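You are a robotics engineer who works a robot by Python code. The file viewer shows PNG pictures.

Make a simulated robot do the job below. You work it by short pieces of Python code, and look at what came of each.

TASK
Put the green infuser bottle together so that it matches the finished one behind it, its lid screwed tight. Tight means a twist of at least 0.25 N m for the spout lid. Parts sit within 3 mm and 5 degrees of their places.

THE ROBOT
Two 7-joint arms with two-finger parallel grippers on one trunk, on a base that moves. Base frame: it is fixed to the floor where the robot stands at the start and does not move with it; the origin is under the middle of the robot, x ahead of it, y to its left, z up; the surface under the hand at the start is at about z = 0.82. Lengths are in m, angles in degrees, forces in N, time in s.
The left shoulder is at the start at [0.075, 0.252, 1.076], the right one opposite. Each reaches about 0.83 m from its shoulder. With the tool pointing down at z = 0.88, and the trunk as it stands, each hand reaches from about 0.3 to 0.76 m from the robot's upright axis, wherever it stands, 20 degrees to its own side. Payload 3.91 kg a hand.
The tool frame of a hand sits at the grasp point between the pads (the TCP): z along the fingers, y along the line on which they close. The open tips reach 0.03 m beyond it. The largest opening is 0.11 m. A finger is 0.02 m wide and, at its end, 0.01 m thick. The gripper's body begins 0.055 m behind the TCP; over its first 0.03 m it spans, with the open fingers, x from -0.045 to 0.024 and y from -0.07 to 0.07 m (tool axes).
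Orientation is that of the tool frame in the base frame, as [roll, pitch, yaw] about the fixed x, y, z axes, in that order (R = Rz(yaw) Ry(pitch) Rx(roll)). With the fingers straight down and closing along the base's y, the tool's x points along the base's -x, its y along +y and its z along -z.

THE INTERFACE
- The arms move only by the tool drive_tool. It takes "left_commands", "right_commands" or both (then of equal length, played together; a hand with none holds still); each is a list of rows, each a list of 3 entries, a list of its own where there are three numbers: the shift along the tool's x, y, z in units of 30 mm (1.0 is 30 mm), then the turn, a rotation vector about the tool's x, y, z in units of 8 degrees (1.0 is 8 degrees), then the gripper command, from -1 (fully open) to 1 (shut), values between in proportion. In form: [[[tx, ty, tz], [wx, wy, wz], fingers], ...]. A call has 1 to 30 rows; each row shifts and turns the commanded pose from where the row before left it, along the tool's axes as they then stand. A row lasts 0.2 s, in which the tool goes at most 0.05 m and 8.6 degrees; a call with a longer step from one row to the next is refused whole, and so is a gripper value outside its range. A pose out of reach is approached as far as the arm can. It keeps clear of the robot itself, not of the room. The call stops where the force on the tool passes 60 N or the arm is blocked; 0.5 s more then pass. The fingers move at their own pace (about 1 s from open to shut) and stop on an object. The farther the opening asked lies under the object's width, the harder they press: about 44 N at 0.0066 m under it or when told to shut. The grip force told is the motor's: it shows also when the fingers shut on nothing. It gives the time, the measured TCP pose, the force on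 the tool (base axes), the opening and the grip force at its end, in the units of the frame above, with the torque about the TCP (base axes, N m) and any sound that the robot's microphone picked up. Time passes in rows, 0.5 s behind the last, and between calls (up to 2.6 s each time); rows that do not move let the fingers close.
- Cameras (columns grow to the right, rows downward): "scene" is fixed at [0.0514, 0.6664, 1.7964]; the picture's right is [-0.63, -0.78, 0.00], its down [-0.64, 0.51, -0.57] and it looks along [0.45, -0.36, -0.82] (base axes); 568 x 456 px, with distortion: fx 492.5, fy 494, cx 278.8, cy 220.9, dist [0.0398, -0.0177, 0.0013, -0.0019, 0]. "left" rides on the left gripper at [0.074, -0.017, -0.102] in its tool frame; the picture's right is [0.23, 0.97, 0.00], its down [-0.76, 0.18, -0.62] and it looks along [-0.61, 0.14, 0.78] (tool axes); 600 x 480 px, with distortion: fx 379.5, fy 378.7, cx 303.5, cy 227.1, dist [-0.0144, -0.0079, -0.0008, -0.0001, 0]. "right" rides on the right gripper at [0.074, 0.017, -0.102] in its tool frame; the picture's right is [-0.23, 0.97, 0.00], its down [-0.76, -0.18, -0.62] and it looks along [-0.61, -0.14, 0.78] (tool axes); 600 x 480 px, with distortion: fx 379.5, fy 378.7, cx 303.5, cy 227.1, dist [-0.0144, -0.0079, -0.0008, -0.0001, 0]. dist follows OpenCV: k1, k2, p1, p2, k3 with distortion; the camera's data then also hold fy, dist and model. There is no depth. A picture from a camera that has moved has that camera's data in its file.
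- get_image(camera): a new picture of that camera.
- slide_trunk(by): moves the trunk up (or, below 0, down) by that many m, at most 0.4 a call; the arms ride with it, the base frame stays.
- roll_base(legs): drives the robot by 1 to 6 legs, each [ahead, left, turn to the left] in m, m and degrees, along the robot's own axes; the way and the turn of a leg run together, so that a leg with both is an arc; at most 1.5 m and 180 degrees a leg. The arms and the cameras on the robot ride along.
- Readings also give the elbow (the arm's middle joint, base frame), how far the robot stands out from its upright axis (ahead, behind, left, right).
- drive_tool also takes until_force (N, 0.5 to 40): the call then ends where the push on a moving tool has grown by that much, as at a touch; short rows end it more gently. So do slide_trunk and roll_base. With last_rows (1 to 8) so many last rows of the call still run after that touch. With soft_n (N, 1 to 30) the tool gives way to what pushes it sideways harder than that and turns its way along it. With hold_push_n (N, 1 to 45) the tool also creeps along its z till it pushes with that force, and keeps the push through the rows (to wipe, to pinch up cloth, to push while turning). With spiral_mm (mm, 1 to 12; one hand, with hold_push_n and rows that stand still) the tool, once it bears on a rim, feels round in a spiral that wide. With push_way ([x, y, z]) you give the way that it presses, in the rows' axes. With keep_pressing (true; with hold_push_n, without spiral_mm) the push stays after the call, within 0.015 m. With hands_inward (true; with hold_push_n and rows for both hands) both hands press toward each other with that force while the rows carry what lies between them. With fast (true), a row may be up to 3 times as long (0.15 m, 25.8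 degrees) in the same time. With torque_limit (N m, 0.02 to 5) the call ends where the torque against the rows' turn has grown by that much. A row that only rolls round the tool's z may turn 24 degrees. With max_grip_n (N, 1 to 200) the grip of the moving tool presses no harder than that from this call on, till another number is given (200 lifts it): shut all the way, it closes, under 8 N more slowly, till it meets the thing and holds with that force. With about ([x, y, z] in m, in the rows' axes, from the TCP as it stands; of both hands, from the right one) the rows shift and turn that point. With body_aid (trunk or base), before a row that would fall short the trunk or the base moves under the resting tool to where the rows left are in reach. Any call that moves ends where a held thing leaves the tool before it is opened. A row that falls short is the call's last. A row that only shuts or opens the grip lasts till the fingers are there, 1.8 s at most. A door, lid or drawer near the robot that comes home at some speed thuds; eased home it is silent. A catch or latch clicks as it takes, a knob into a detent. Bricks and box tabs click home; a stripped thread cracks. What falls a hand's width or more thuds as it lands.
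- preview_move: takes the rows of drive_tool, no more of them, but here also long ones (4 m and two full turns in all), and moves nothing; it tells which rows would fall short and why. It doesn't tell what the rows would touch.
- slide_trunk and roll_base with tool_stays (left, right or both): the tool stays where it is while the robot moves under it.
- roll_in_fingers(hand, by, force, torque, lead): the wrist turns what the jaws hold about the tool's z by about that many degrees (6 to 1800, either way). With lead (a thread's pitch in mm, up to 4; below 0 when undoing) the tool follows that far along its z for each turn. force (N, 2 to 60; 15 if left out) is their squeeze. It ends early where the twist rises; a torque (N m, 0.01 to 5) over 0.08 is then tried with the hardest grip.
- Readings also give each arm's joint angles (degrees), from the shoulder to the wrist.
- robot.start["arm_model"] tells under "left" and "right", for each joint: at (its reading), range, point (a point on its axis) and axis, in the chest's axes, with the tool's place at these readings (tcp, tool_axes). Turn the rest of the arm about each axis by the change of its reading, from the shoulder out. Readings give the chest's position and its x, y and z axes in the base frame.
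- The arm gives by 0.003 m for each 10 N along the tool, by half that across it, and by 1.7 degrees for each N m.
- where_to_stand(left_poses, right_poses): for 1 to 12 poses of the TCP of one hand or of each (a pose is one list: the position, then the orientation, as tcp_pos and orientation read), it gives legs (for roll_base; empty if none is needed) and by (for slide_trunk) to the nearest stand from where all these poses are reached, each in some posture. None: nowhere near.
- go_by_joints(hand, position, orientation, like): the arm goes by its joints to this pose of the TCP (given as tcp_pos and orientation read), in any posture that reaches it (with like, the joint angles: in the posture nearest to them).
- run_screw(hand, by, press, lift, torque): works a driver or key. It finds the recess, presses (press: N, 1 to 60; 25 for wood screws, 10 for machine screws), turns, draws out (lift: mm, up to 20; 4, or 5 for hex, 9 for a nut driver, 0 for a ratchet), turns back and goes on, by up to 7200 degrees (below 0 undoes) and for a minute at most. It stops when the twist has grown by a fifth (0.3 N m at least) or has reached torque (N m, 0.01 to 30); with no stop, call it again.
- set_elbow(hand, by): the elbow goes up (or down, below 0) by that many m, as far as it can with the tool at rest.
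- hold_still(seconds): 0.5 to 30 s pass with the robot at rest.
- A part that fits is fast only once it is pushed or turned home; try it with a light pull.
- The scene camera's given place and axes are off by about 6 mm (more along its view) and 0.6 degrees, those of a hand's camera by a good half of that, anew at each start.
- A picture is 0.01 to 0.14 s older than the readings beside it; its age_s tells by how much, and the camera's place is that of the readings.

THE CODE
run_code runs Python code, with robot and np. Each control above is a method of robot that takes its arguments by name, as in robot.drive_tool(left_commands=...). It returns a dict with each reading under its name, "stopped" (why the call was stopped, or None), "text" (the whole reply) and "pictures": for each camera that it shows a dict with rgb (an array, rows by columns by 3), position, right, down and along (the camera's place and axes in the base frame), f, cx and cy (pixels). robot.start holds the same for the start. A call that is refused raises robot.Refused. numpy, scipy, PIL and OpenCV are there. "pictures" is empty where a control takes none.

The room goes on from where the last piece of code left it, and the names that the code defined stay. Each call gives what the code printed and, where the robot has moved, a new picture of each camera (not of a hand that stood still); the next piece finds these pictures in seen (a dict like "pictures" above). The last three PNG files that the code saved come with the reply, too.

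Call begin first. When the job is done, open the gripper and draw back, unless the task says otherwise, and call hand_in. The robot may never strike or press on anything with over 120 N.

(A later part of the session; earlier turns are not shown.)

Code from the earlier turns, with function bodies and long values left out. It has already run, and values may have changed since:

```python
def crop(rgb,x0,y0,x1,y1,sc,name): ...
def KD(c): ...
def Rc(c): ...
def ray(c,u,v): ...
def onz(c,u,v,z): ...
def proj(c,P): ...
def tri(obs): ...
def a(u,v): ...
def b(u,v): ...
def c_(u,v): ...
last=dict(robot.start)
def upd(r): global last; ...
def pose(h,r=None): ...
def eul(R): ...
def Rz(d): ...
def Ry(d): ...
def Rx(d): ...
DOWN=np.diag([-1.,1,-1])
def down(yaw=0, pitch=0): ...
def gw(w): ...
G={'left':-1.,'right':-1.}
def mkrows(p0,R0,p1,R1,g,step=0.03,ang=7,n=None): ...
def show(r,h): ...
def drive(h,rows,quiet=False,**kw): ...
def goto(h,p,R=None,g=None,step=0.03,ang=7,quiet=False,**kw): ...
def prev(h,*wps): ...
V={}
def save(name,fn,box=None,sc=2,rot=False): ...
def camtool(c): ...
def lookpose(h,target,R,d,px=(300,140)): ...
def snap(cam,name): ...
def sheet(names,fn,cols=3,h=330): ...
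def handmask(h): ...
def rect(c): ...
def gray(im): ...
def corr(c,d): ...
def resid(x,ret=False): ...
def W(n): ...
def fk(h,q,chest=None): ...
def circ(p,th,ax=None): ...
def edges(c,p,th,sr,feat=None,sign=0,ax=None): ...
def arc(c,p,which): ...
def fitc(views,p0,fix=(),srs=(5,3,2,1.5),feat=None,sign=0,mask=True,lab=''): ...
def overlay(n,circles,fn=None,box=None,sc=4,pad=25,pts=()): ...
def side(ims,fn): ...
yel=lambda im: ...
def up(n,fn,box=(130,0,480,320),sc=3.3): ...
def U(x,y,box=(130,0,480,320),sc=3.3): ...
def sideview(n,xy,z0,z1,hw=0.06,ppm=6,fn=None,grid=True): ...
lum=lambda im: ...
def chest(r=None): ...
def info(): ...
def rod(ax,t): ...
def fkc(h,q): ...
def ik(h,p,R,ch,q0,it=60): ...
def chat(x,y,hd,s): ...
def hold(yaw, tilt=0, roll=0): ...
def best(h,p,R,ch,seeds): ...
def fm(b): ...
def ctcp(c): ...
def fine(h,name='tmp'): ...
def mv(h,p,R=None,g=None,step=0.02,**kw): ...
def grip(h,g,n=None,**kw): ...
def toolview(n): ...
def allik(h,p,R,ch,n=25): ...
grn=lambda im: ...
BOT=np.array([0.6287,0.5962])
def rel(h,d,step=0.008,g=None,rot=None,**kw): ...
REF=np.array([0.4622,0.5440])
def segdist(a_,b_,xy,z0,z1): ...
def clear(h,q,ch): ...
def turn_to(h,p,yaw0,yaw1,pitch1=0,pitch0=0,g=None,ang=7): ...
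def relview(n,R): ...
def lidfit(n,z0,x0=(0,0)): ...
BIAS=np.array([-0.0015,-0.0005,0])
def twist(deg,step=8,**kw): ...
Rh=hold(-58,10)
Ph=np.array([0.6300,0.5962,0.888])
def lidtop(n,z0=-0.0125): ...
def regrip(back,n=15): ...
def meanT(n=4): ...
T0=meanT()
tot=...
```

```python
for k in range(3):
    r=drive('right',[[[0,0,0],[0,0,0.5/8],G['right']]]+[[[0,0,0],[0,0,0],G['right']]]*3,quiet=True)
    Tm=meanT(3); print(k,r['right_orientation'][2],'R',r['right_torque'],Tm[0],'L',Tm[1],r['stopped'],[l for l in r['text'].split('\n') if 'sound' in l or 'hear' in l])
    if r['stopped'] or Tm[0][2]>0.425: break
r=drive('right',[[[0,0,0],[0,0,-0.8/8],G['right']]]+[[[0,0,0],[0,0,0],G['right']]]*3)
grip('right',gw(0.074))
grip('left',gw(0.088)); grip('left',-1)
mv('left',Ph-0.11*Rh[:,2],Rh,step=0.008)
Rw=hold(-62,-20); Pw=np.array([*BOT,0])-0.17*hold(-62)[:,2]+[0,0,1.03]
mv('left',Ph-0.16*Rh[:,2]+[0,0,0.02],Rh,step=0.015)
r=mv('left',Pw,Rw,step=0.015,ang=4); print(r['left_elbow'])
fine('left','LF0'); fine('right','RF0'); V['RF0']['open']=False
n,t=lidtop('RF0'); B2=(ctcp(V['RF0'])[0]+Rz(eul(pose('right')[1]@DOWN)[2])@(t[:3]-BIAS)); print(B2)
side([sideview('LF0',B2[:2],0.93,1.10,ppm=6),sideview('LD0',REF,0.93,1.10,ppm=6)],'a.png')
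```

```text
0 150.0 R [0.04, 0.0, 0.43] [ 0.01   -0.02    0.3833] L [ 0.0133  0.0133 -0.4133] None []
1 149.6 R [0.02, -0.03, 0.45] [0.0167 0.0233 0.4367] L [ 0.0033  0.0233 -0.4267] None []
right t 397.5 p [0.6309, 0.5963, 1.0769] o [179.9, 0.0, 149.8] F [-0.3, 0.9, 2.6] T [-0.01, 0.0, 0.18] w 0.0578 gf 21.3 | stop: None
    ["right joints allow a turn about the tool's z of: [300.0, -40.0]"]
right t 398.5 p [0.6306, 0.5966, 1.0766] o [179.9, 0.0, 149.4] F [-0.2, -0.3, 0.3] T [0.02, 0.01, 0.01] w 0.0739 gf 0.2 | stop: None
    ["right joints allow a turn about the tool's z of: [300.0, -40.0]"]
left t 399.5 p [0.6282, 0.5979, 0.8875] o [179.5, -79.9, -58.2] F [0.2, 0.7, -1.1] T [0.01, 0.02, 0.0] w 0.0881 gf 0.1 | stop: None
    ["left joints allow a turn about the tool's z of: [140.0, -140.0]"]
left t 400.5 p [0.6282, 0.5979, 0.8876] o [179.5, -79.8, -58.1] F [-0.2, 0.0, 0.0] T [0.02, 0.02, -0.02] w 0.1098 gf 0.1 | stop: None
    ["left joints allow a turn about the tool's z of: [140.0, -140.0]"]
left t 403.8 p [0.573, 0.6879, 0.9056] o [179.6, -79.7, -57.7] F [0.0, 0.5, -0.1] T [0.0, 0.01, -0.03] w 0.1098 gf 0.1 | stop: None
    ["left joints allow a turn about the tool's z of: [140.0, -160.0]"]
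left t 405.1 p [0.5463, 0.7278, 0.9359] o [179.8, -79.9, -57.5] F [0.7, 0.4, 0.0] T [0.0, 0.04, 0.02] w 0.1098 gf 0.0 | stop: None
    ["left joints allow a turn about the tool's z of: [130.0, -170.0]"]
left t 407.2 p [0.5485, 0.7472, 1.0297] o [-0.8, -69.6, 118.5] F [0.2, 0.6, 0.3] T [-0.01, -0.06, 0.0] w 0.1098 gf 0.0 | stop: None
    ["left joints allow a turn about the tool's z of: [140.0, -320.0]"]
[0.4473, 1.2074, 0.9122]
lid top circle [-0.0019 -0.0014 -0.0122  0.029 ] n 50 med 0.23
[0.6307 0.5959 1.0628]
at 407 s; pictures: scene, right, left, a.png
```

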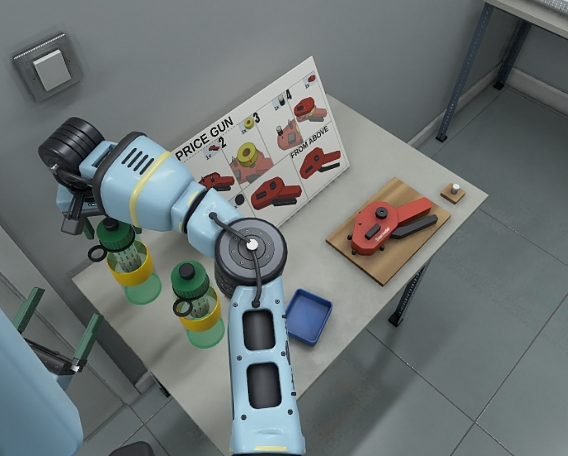

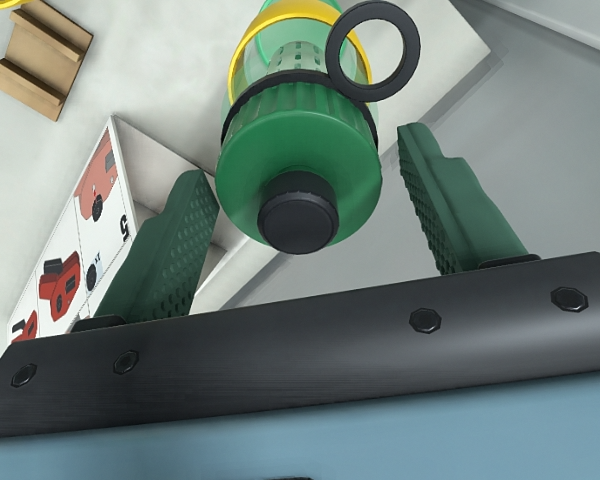

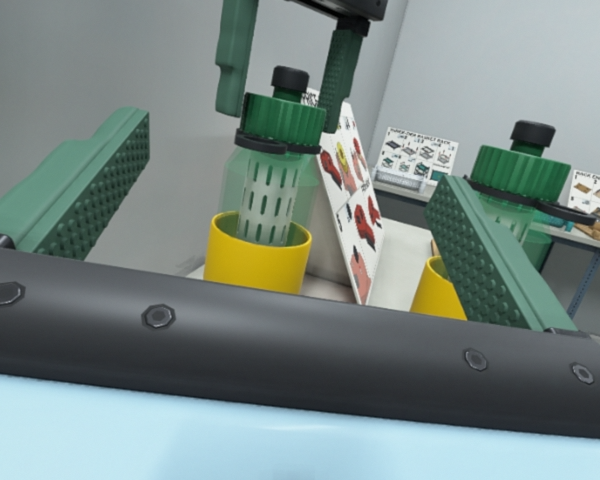

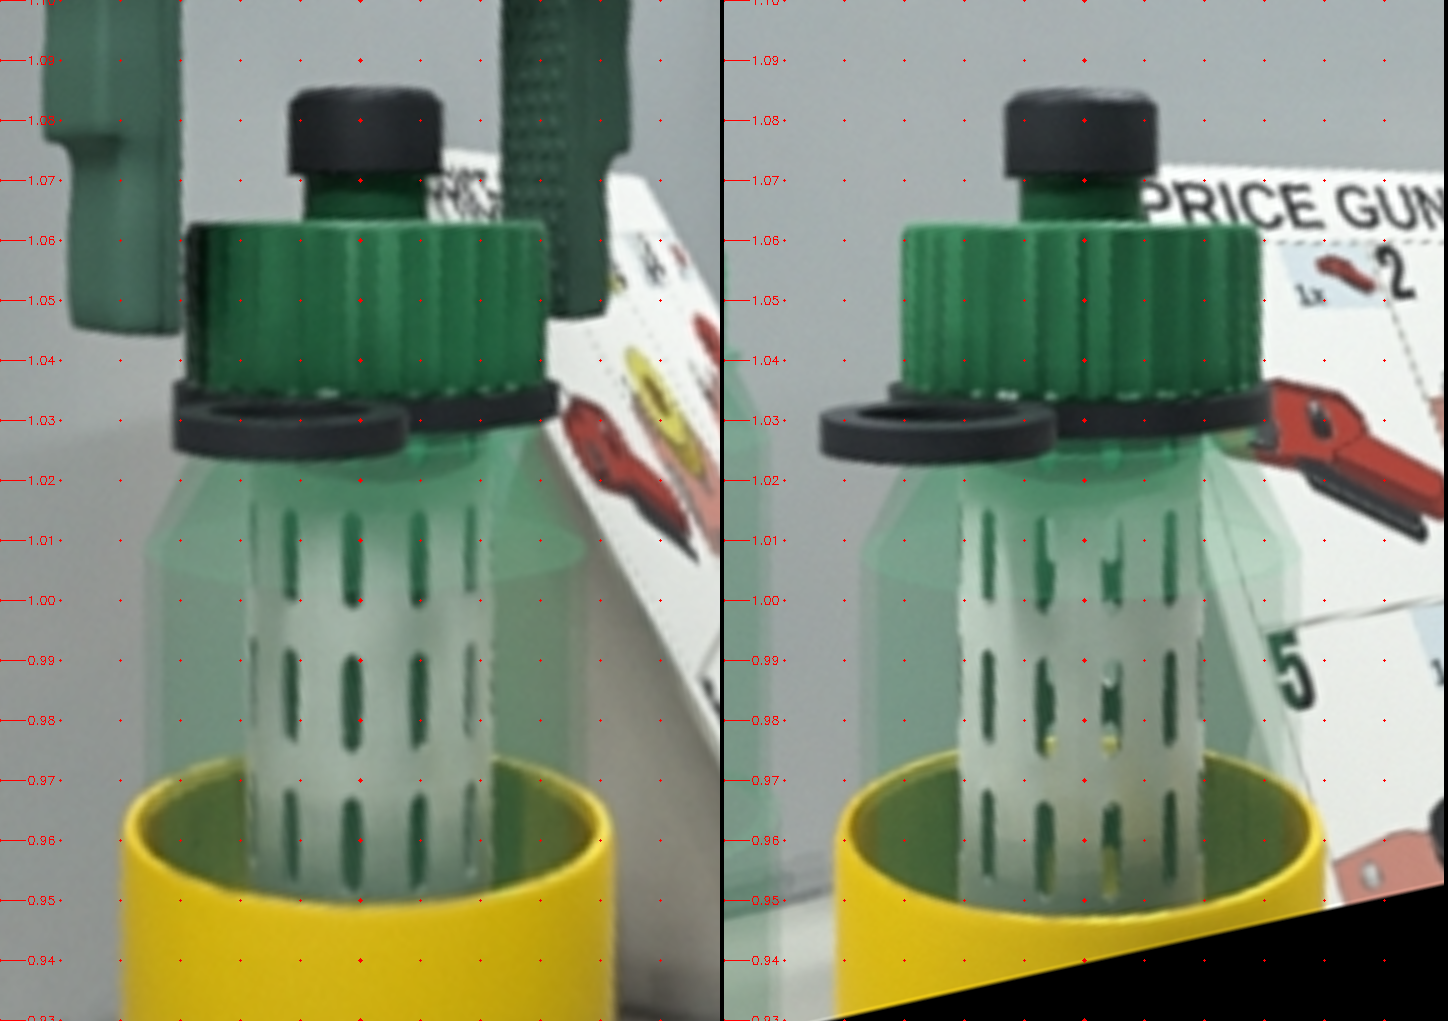

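```python
def loopdir(n,uv,ctr,lab):
    P=onz(W(n),*uv,1.0358); s=fitc([(n,(-75,75))],[*P,0.0113],fix=(2,3),feat=lum,sign=-1,srs=(4,2,1.5),mask=False,lab=lab)
    d=s[:2]-ctr; print('   dir',np.degrees(np.arctan2(d[1],d[0])),'dist',np.linalg.norm(d)); return np.degrees(np.arctan2(d[1],d[0])),s
l1=fitc([('L1',(-75,75))],[*REF,1.063,0.029],fix=(2,3),srs=(4,2,1.5),lab='ref lid')
dref,s1=loopdir('L1',(100+671/3-.33,438/3-.33),l1[:2],'ref loop')
l2=fitc([('RF0',(-75,75)),('RF0',(100,135)),('RF0',(225,260))],[*B2[:2],1.063,0.029],fix=(3,),srs=(4,2,1.5),lab='my lid')
dme,s2=loopdir('RF0',(374,50),l2[:2],'my loop')
side([overlay('L1',[l1,s1],sc=4),overlay('RF0',[l2,s2],sc=2.5)],'a.png')
```

```text
ref lid circle [0.4639 0.5427 1.063  0.029 ] n 34 med 0.11
ref loop circle [0.4353 0.5778 1.0358 0.0113] n 38 med 0.01
   dir 129.16765029011623 dist 0.045224752609397144
my lid circle [0.6309 0.5947 1.0607 0.029 ] n 38 med 0.3
my loop circle [0.6194 0.6413 1.0358 0.0113] n 38 med 0.14
   dir 103.86751588853701 dist 0.047984039116584276
at 407 s; pictures: a.png
```

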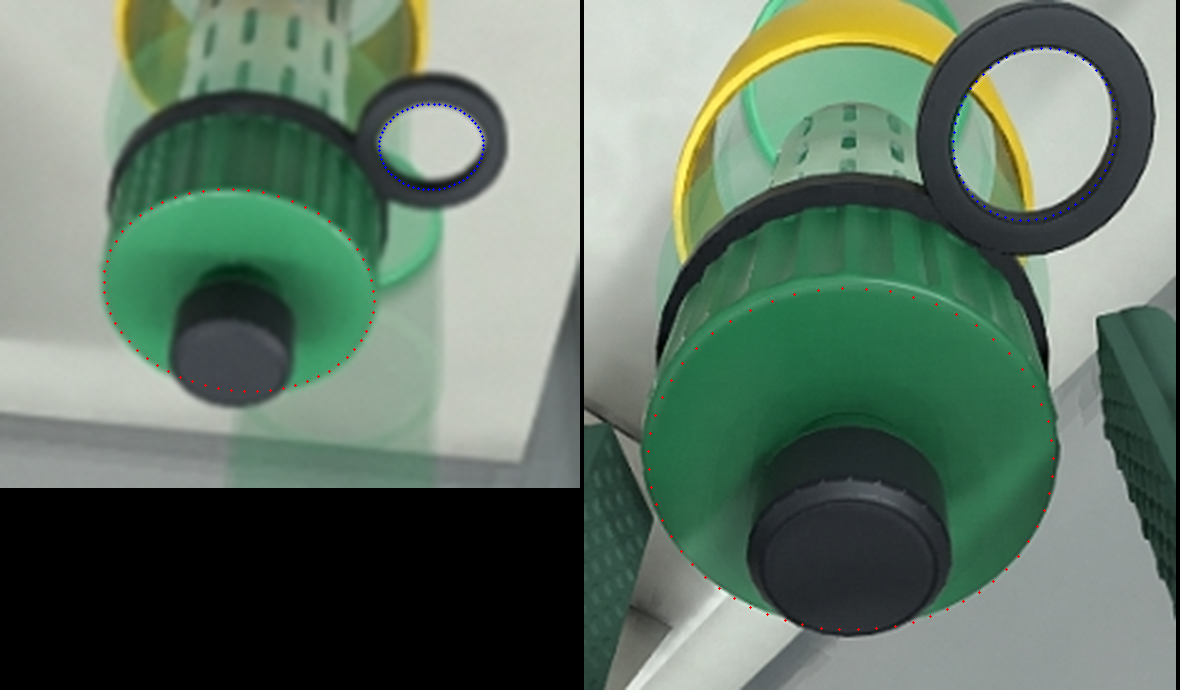

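```python
rel('right',[-0.0005,-0.0006,0.001])
r=grip('right',1,20)
r=rel('right',[0,0,0.004],step=0.001); fine('left','LF1')
r=upd(robot.hold_still(seconds=1.0)); print(r['right_mean force'])
r=twist(-26,3)
r=rel('right',[-0.001,0,-0.007],step=0.0007,until_force=3.5); fine('left','LF2')
grip('right',gw(0.08))
r=rel('right',[0,0,0.075],step=0.01)
fine('left','LF3'); fine('right','RF1'); V['RF1']['open']=False
side([sideview(n,BOT,0.93,1.10,ppm=4.5) for n in('LF1','LF2','LF3')],'a.png')
```

```text
right t 407.6 p [0.6295, 0.5942, 1.0772] o [179.9, 0.0, 149.4] F [0.0, -0.9, 0.0] T [0.01, -0.05, -0.03] w 0.0739 gf 0.1 | stop: None
    ["right joints allow a turn about the tool's z of: [300.0, -40.0]"]
right t 409.4 p [0.6296, 0.5943, 1.0773] o [179.9, 0.0, 149.4] F [0.4, 0.6, 0.4] T [0.04, -0.01, 0.0] w 0.0584 gf 16.7 | stop: None
    ["right joints allow a turn about the tool's z of: [300.0, -40.0]"]
right t 410.7 p [0.631, 0.5944, 1.0802] o [179.9, 0.0, 149.4] F [0.5, 0.4, -3.0] T [0.01, 0.0, 0.0] w 0.0584 gf 16.4 | stop: None
    ["right joints allow a turn about the tool's z of: [300.0, -40.0]"]
[-0.19, 0.11, -2.01]
right t 413.8 p [0.6298, 0.5948, 1.0813] o [179.8, 0.1, 175.6] F [-1.2, 0.8, -1.6] T [-0.03, -0.02, 0.01] w 0.0584 gf 16.4 | stop: None
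    ["right joints allow a turn about the tool's z of: [320.0, -20.0]"]
right t 416.7 p [0.6286, 0.5946, 1.0775] o [179.8, 0.2, 175.5] F [1.8, -0.8, 0.3] T [-0.06, 0.0, 0.03] w 0.0584 gf 16.7 | stop: stopped in row 11 (right hand): the force on the tool changed by as much as was asked; the commanded pose now lies on the row's line, as far along as the tool got
    ["right joints allow a turn about the tool's z of: [320.0, -20.0]", "stopped in row 11 (right hand): the force on the tool changed by as much as was asked; the commanded pose now lies on the row's line, as far along as the tool got"]
right t 417.6 p [0.6286, 0.5946, 1.0775] o [179.8, 0.2, 175.5] F [-0.5, 0.0, 0.7] T [0.01, -0.05, -0.02] w 0.0802 gf 0.1 | stop: None
    ["right joints allow a turn about the tool's z of: [320.0, -20.0]"]
right t 419.7 p [0.6302, 0.5951, 1.1531] o [179.8, 0.1, 175.5] F [0.4, 0.9, -1.2] T [-0.02, 0.01, 0.0] w 0.0802 gf 0.0 | stop: None
    ["right joints allow a turn about the tool's z of: [330.0, -10.0]"]
at 420 s; pictures: scene, right, a.png
```

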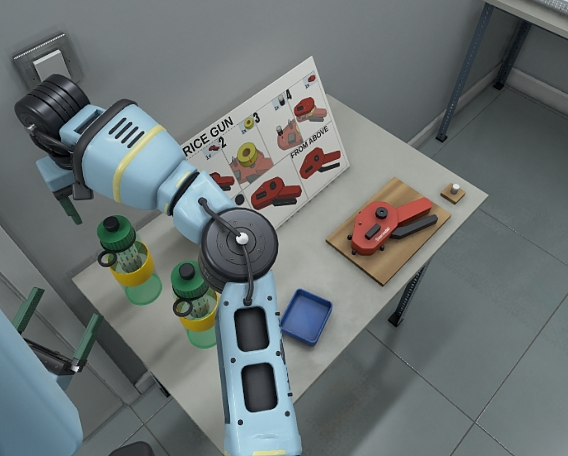

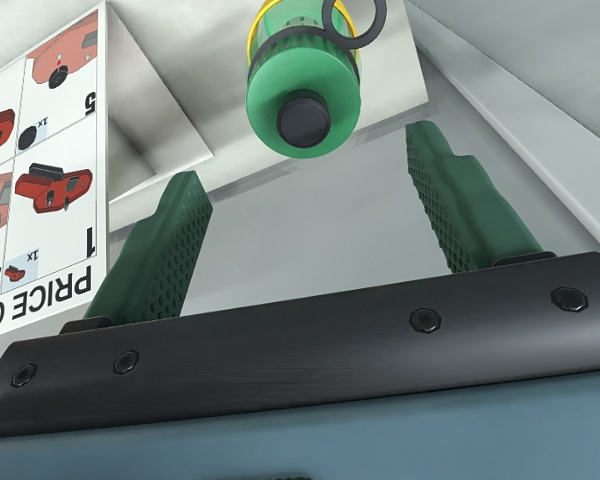

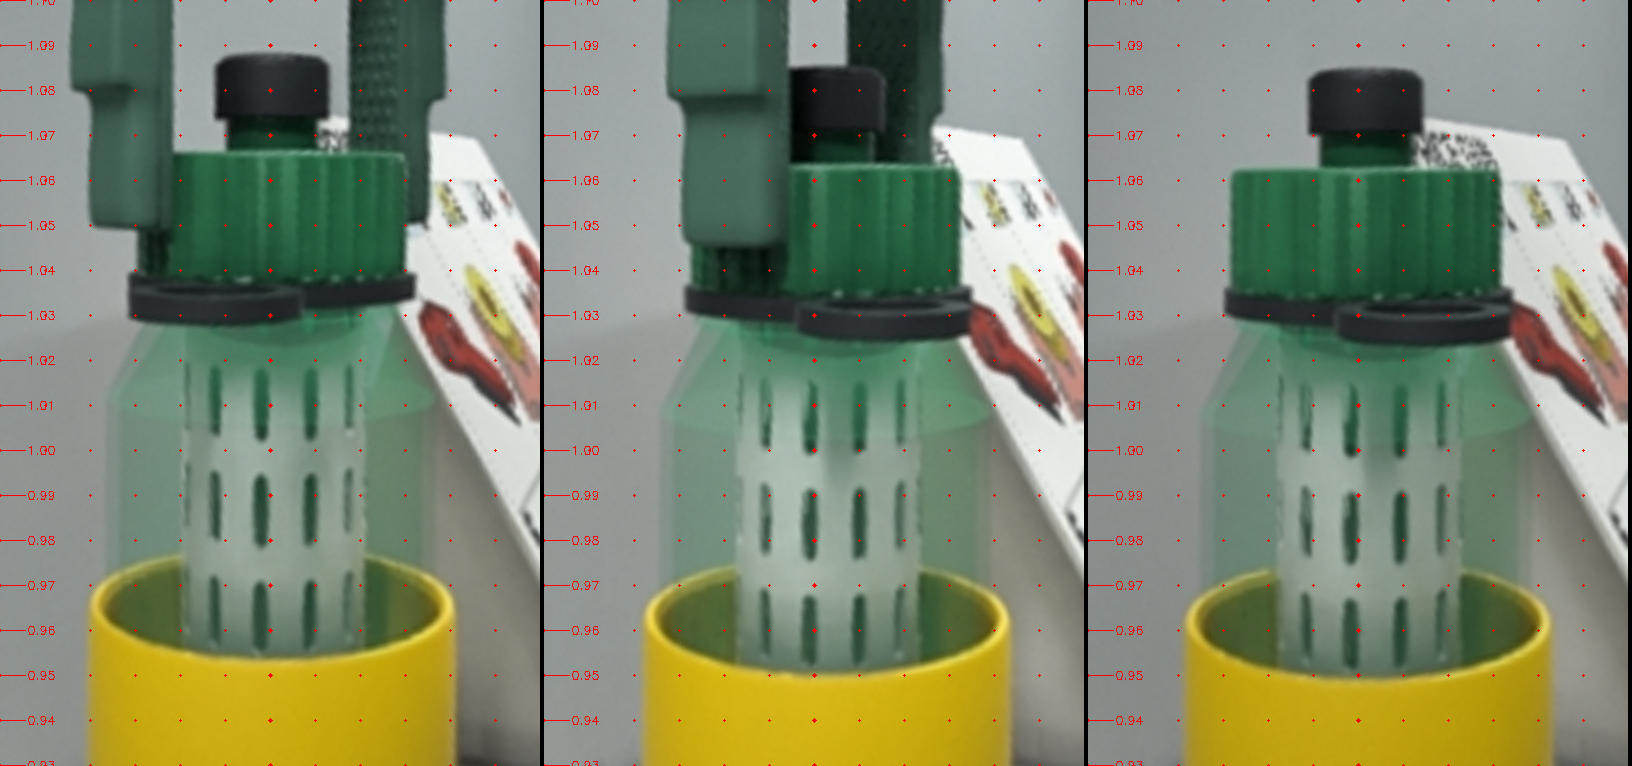

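```python
l2=fitc([('RF1',(-75,75)),('RF1',(100,135)),('RF1',(225,260))],[*BOT,1.063,0.029],fix=(2,3),srs=(4,2,1.5),lab='my lid')
loopdir('RF1',(354,15),l2[:2],'my loop')
mv('right',[0.58,0.60,1.22],down(-15),g=-1,step=0.02)
r=upd(robot.roll_base(legs=[[-0.15,0,0]])); print(r['stopped'],r['robot x, y, heading'])
r=mv('left',[0.44,0.85,0.985],hold(-66,-18),step=0.012,g=-1); print(r['left_elbow'],r['left_joint angles'])
upd(robot.hold_still(seconds=2))
fine('left','LF4'); snap('scene','S9')
side([sideview('LF4',l2[:2],0.81,1.10,hw=0.065,ppm=4),sideview('LF4',REF,0.81,1.10,hw=0.065,ppm=4)],'a.png')
save('LF4','b.png',(130,0,480,300),3)
side([V['S0']['rgb'],V['S9']['rgb']],'c.png')
```

```text
my lid circle [0.6277 0.5973 1.063  0.029 ] n 54 med 0.24
my loop circle [0.5991 0.6332 1.0358 0.0113] n 12 med 0.05
   dir 128.5765601774002 dist 0.04596144429601868
right t 421.3 p [0.5782, 0.5984, 1.22] o [-179.9, 0.4, 165.0] F [-0.5, 1.1, -0.3] T [0.01, 0.0, 0.01] w 0.1103 gf 0.0 | stop: None
    ["right joints allow a turn about the tool's z of: [330.0, -30.0]"]
None [-0.0385, 0.9858, -19.8]
left t 425.1 p [0.4395, 0.8515, 0.9857] o [0.0, -72.3, 113.6] F [0.7, 0.0, -0.4] T [0.01, -0.01, -0.02] w 0.1098 gf 0.0 | stop: None
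    ["left joints allow a turn about the tool's z of: [180.0, -220.0]"]
[0.2938, 1.317, 0.9231] [49.6, 35.4, -58.0, 113.1, -92.4, -18.2, -49.6]
at 427 s; pictures: scene, right, left, a.png, b.png, c.png
```

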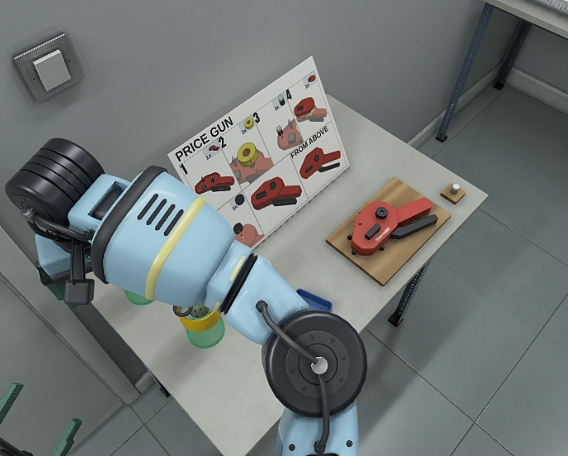

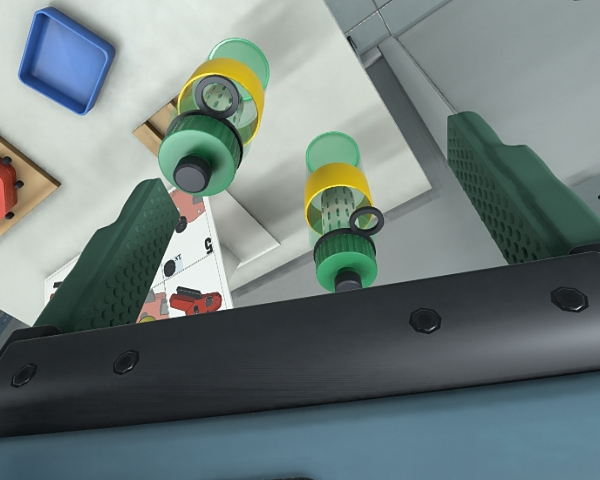

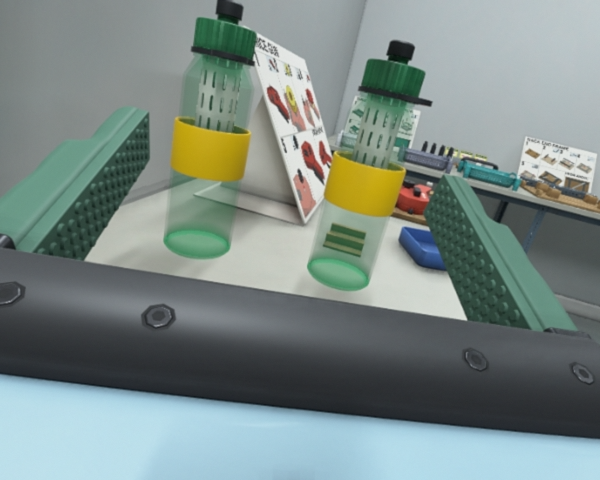

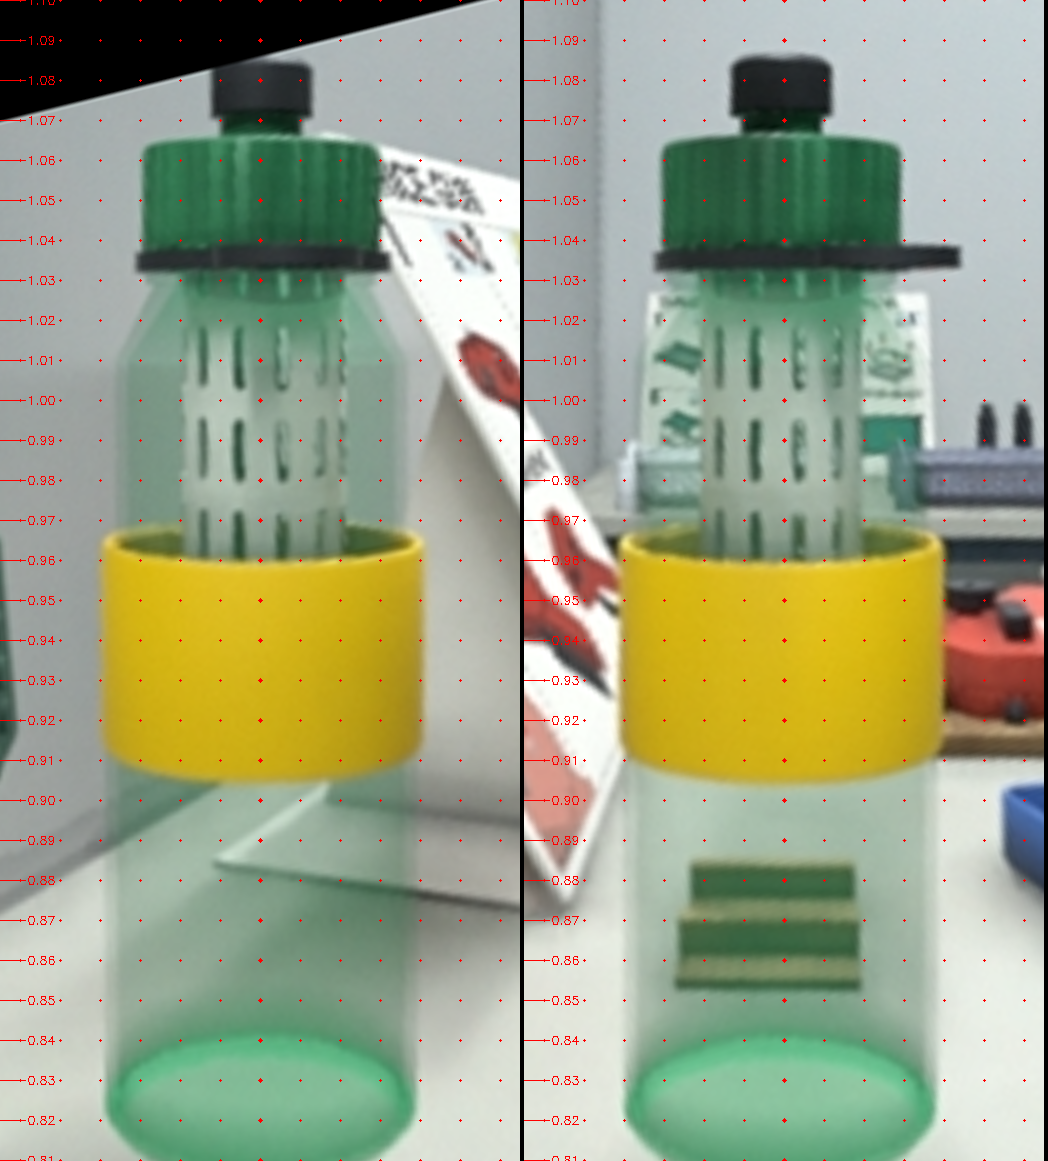

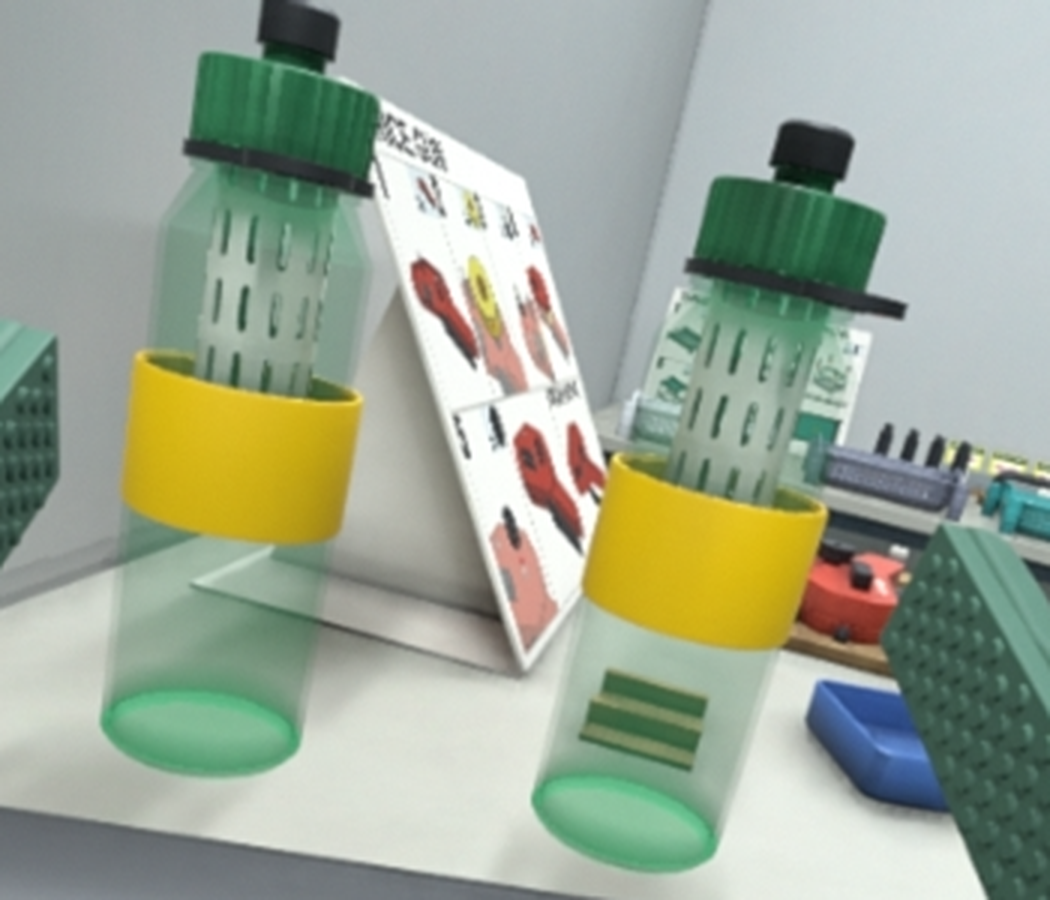

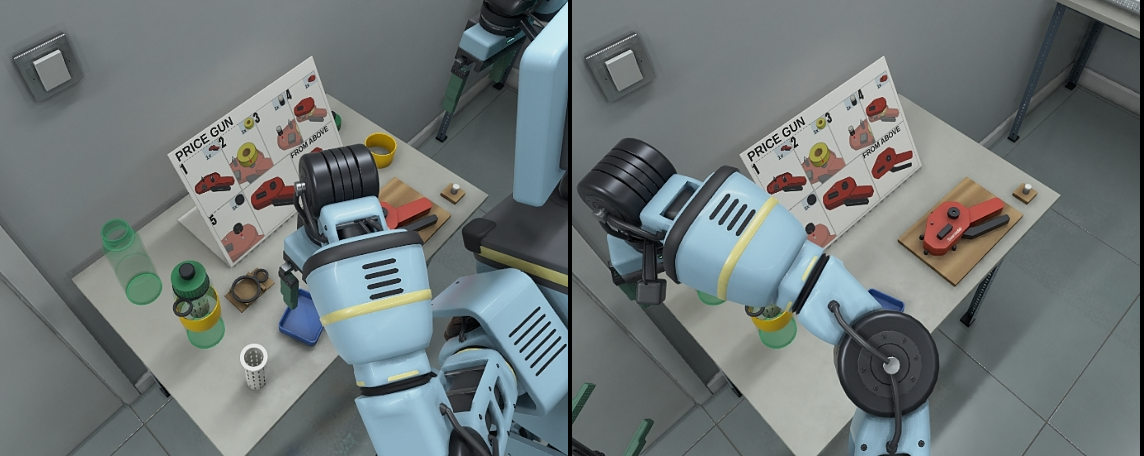

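Request:
hand_in()

```text
Handed in.
```

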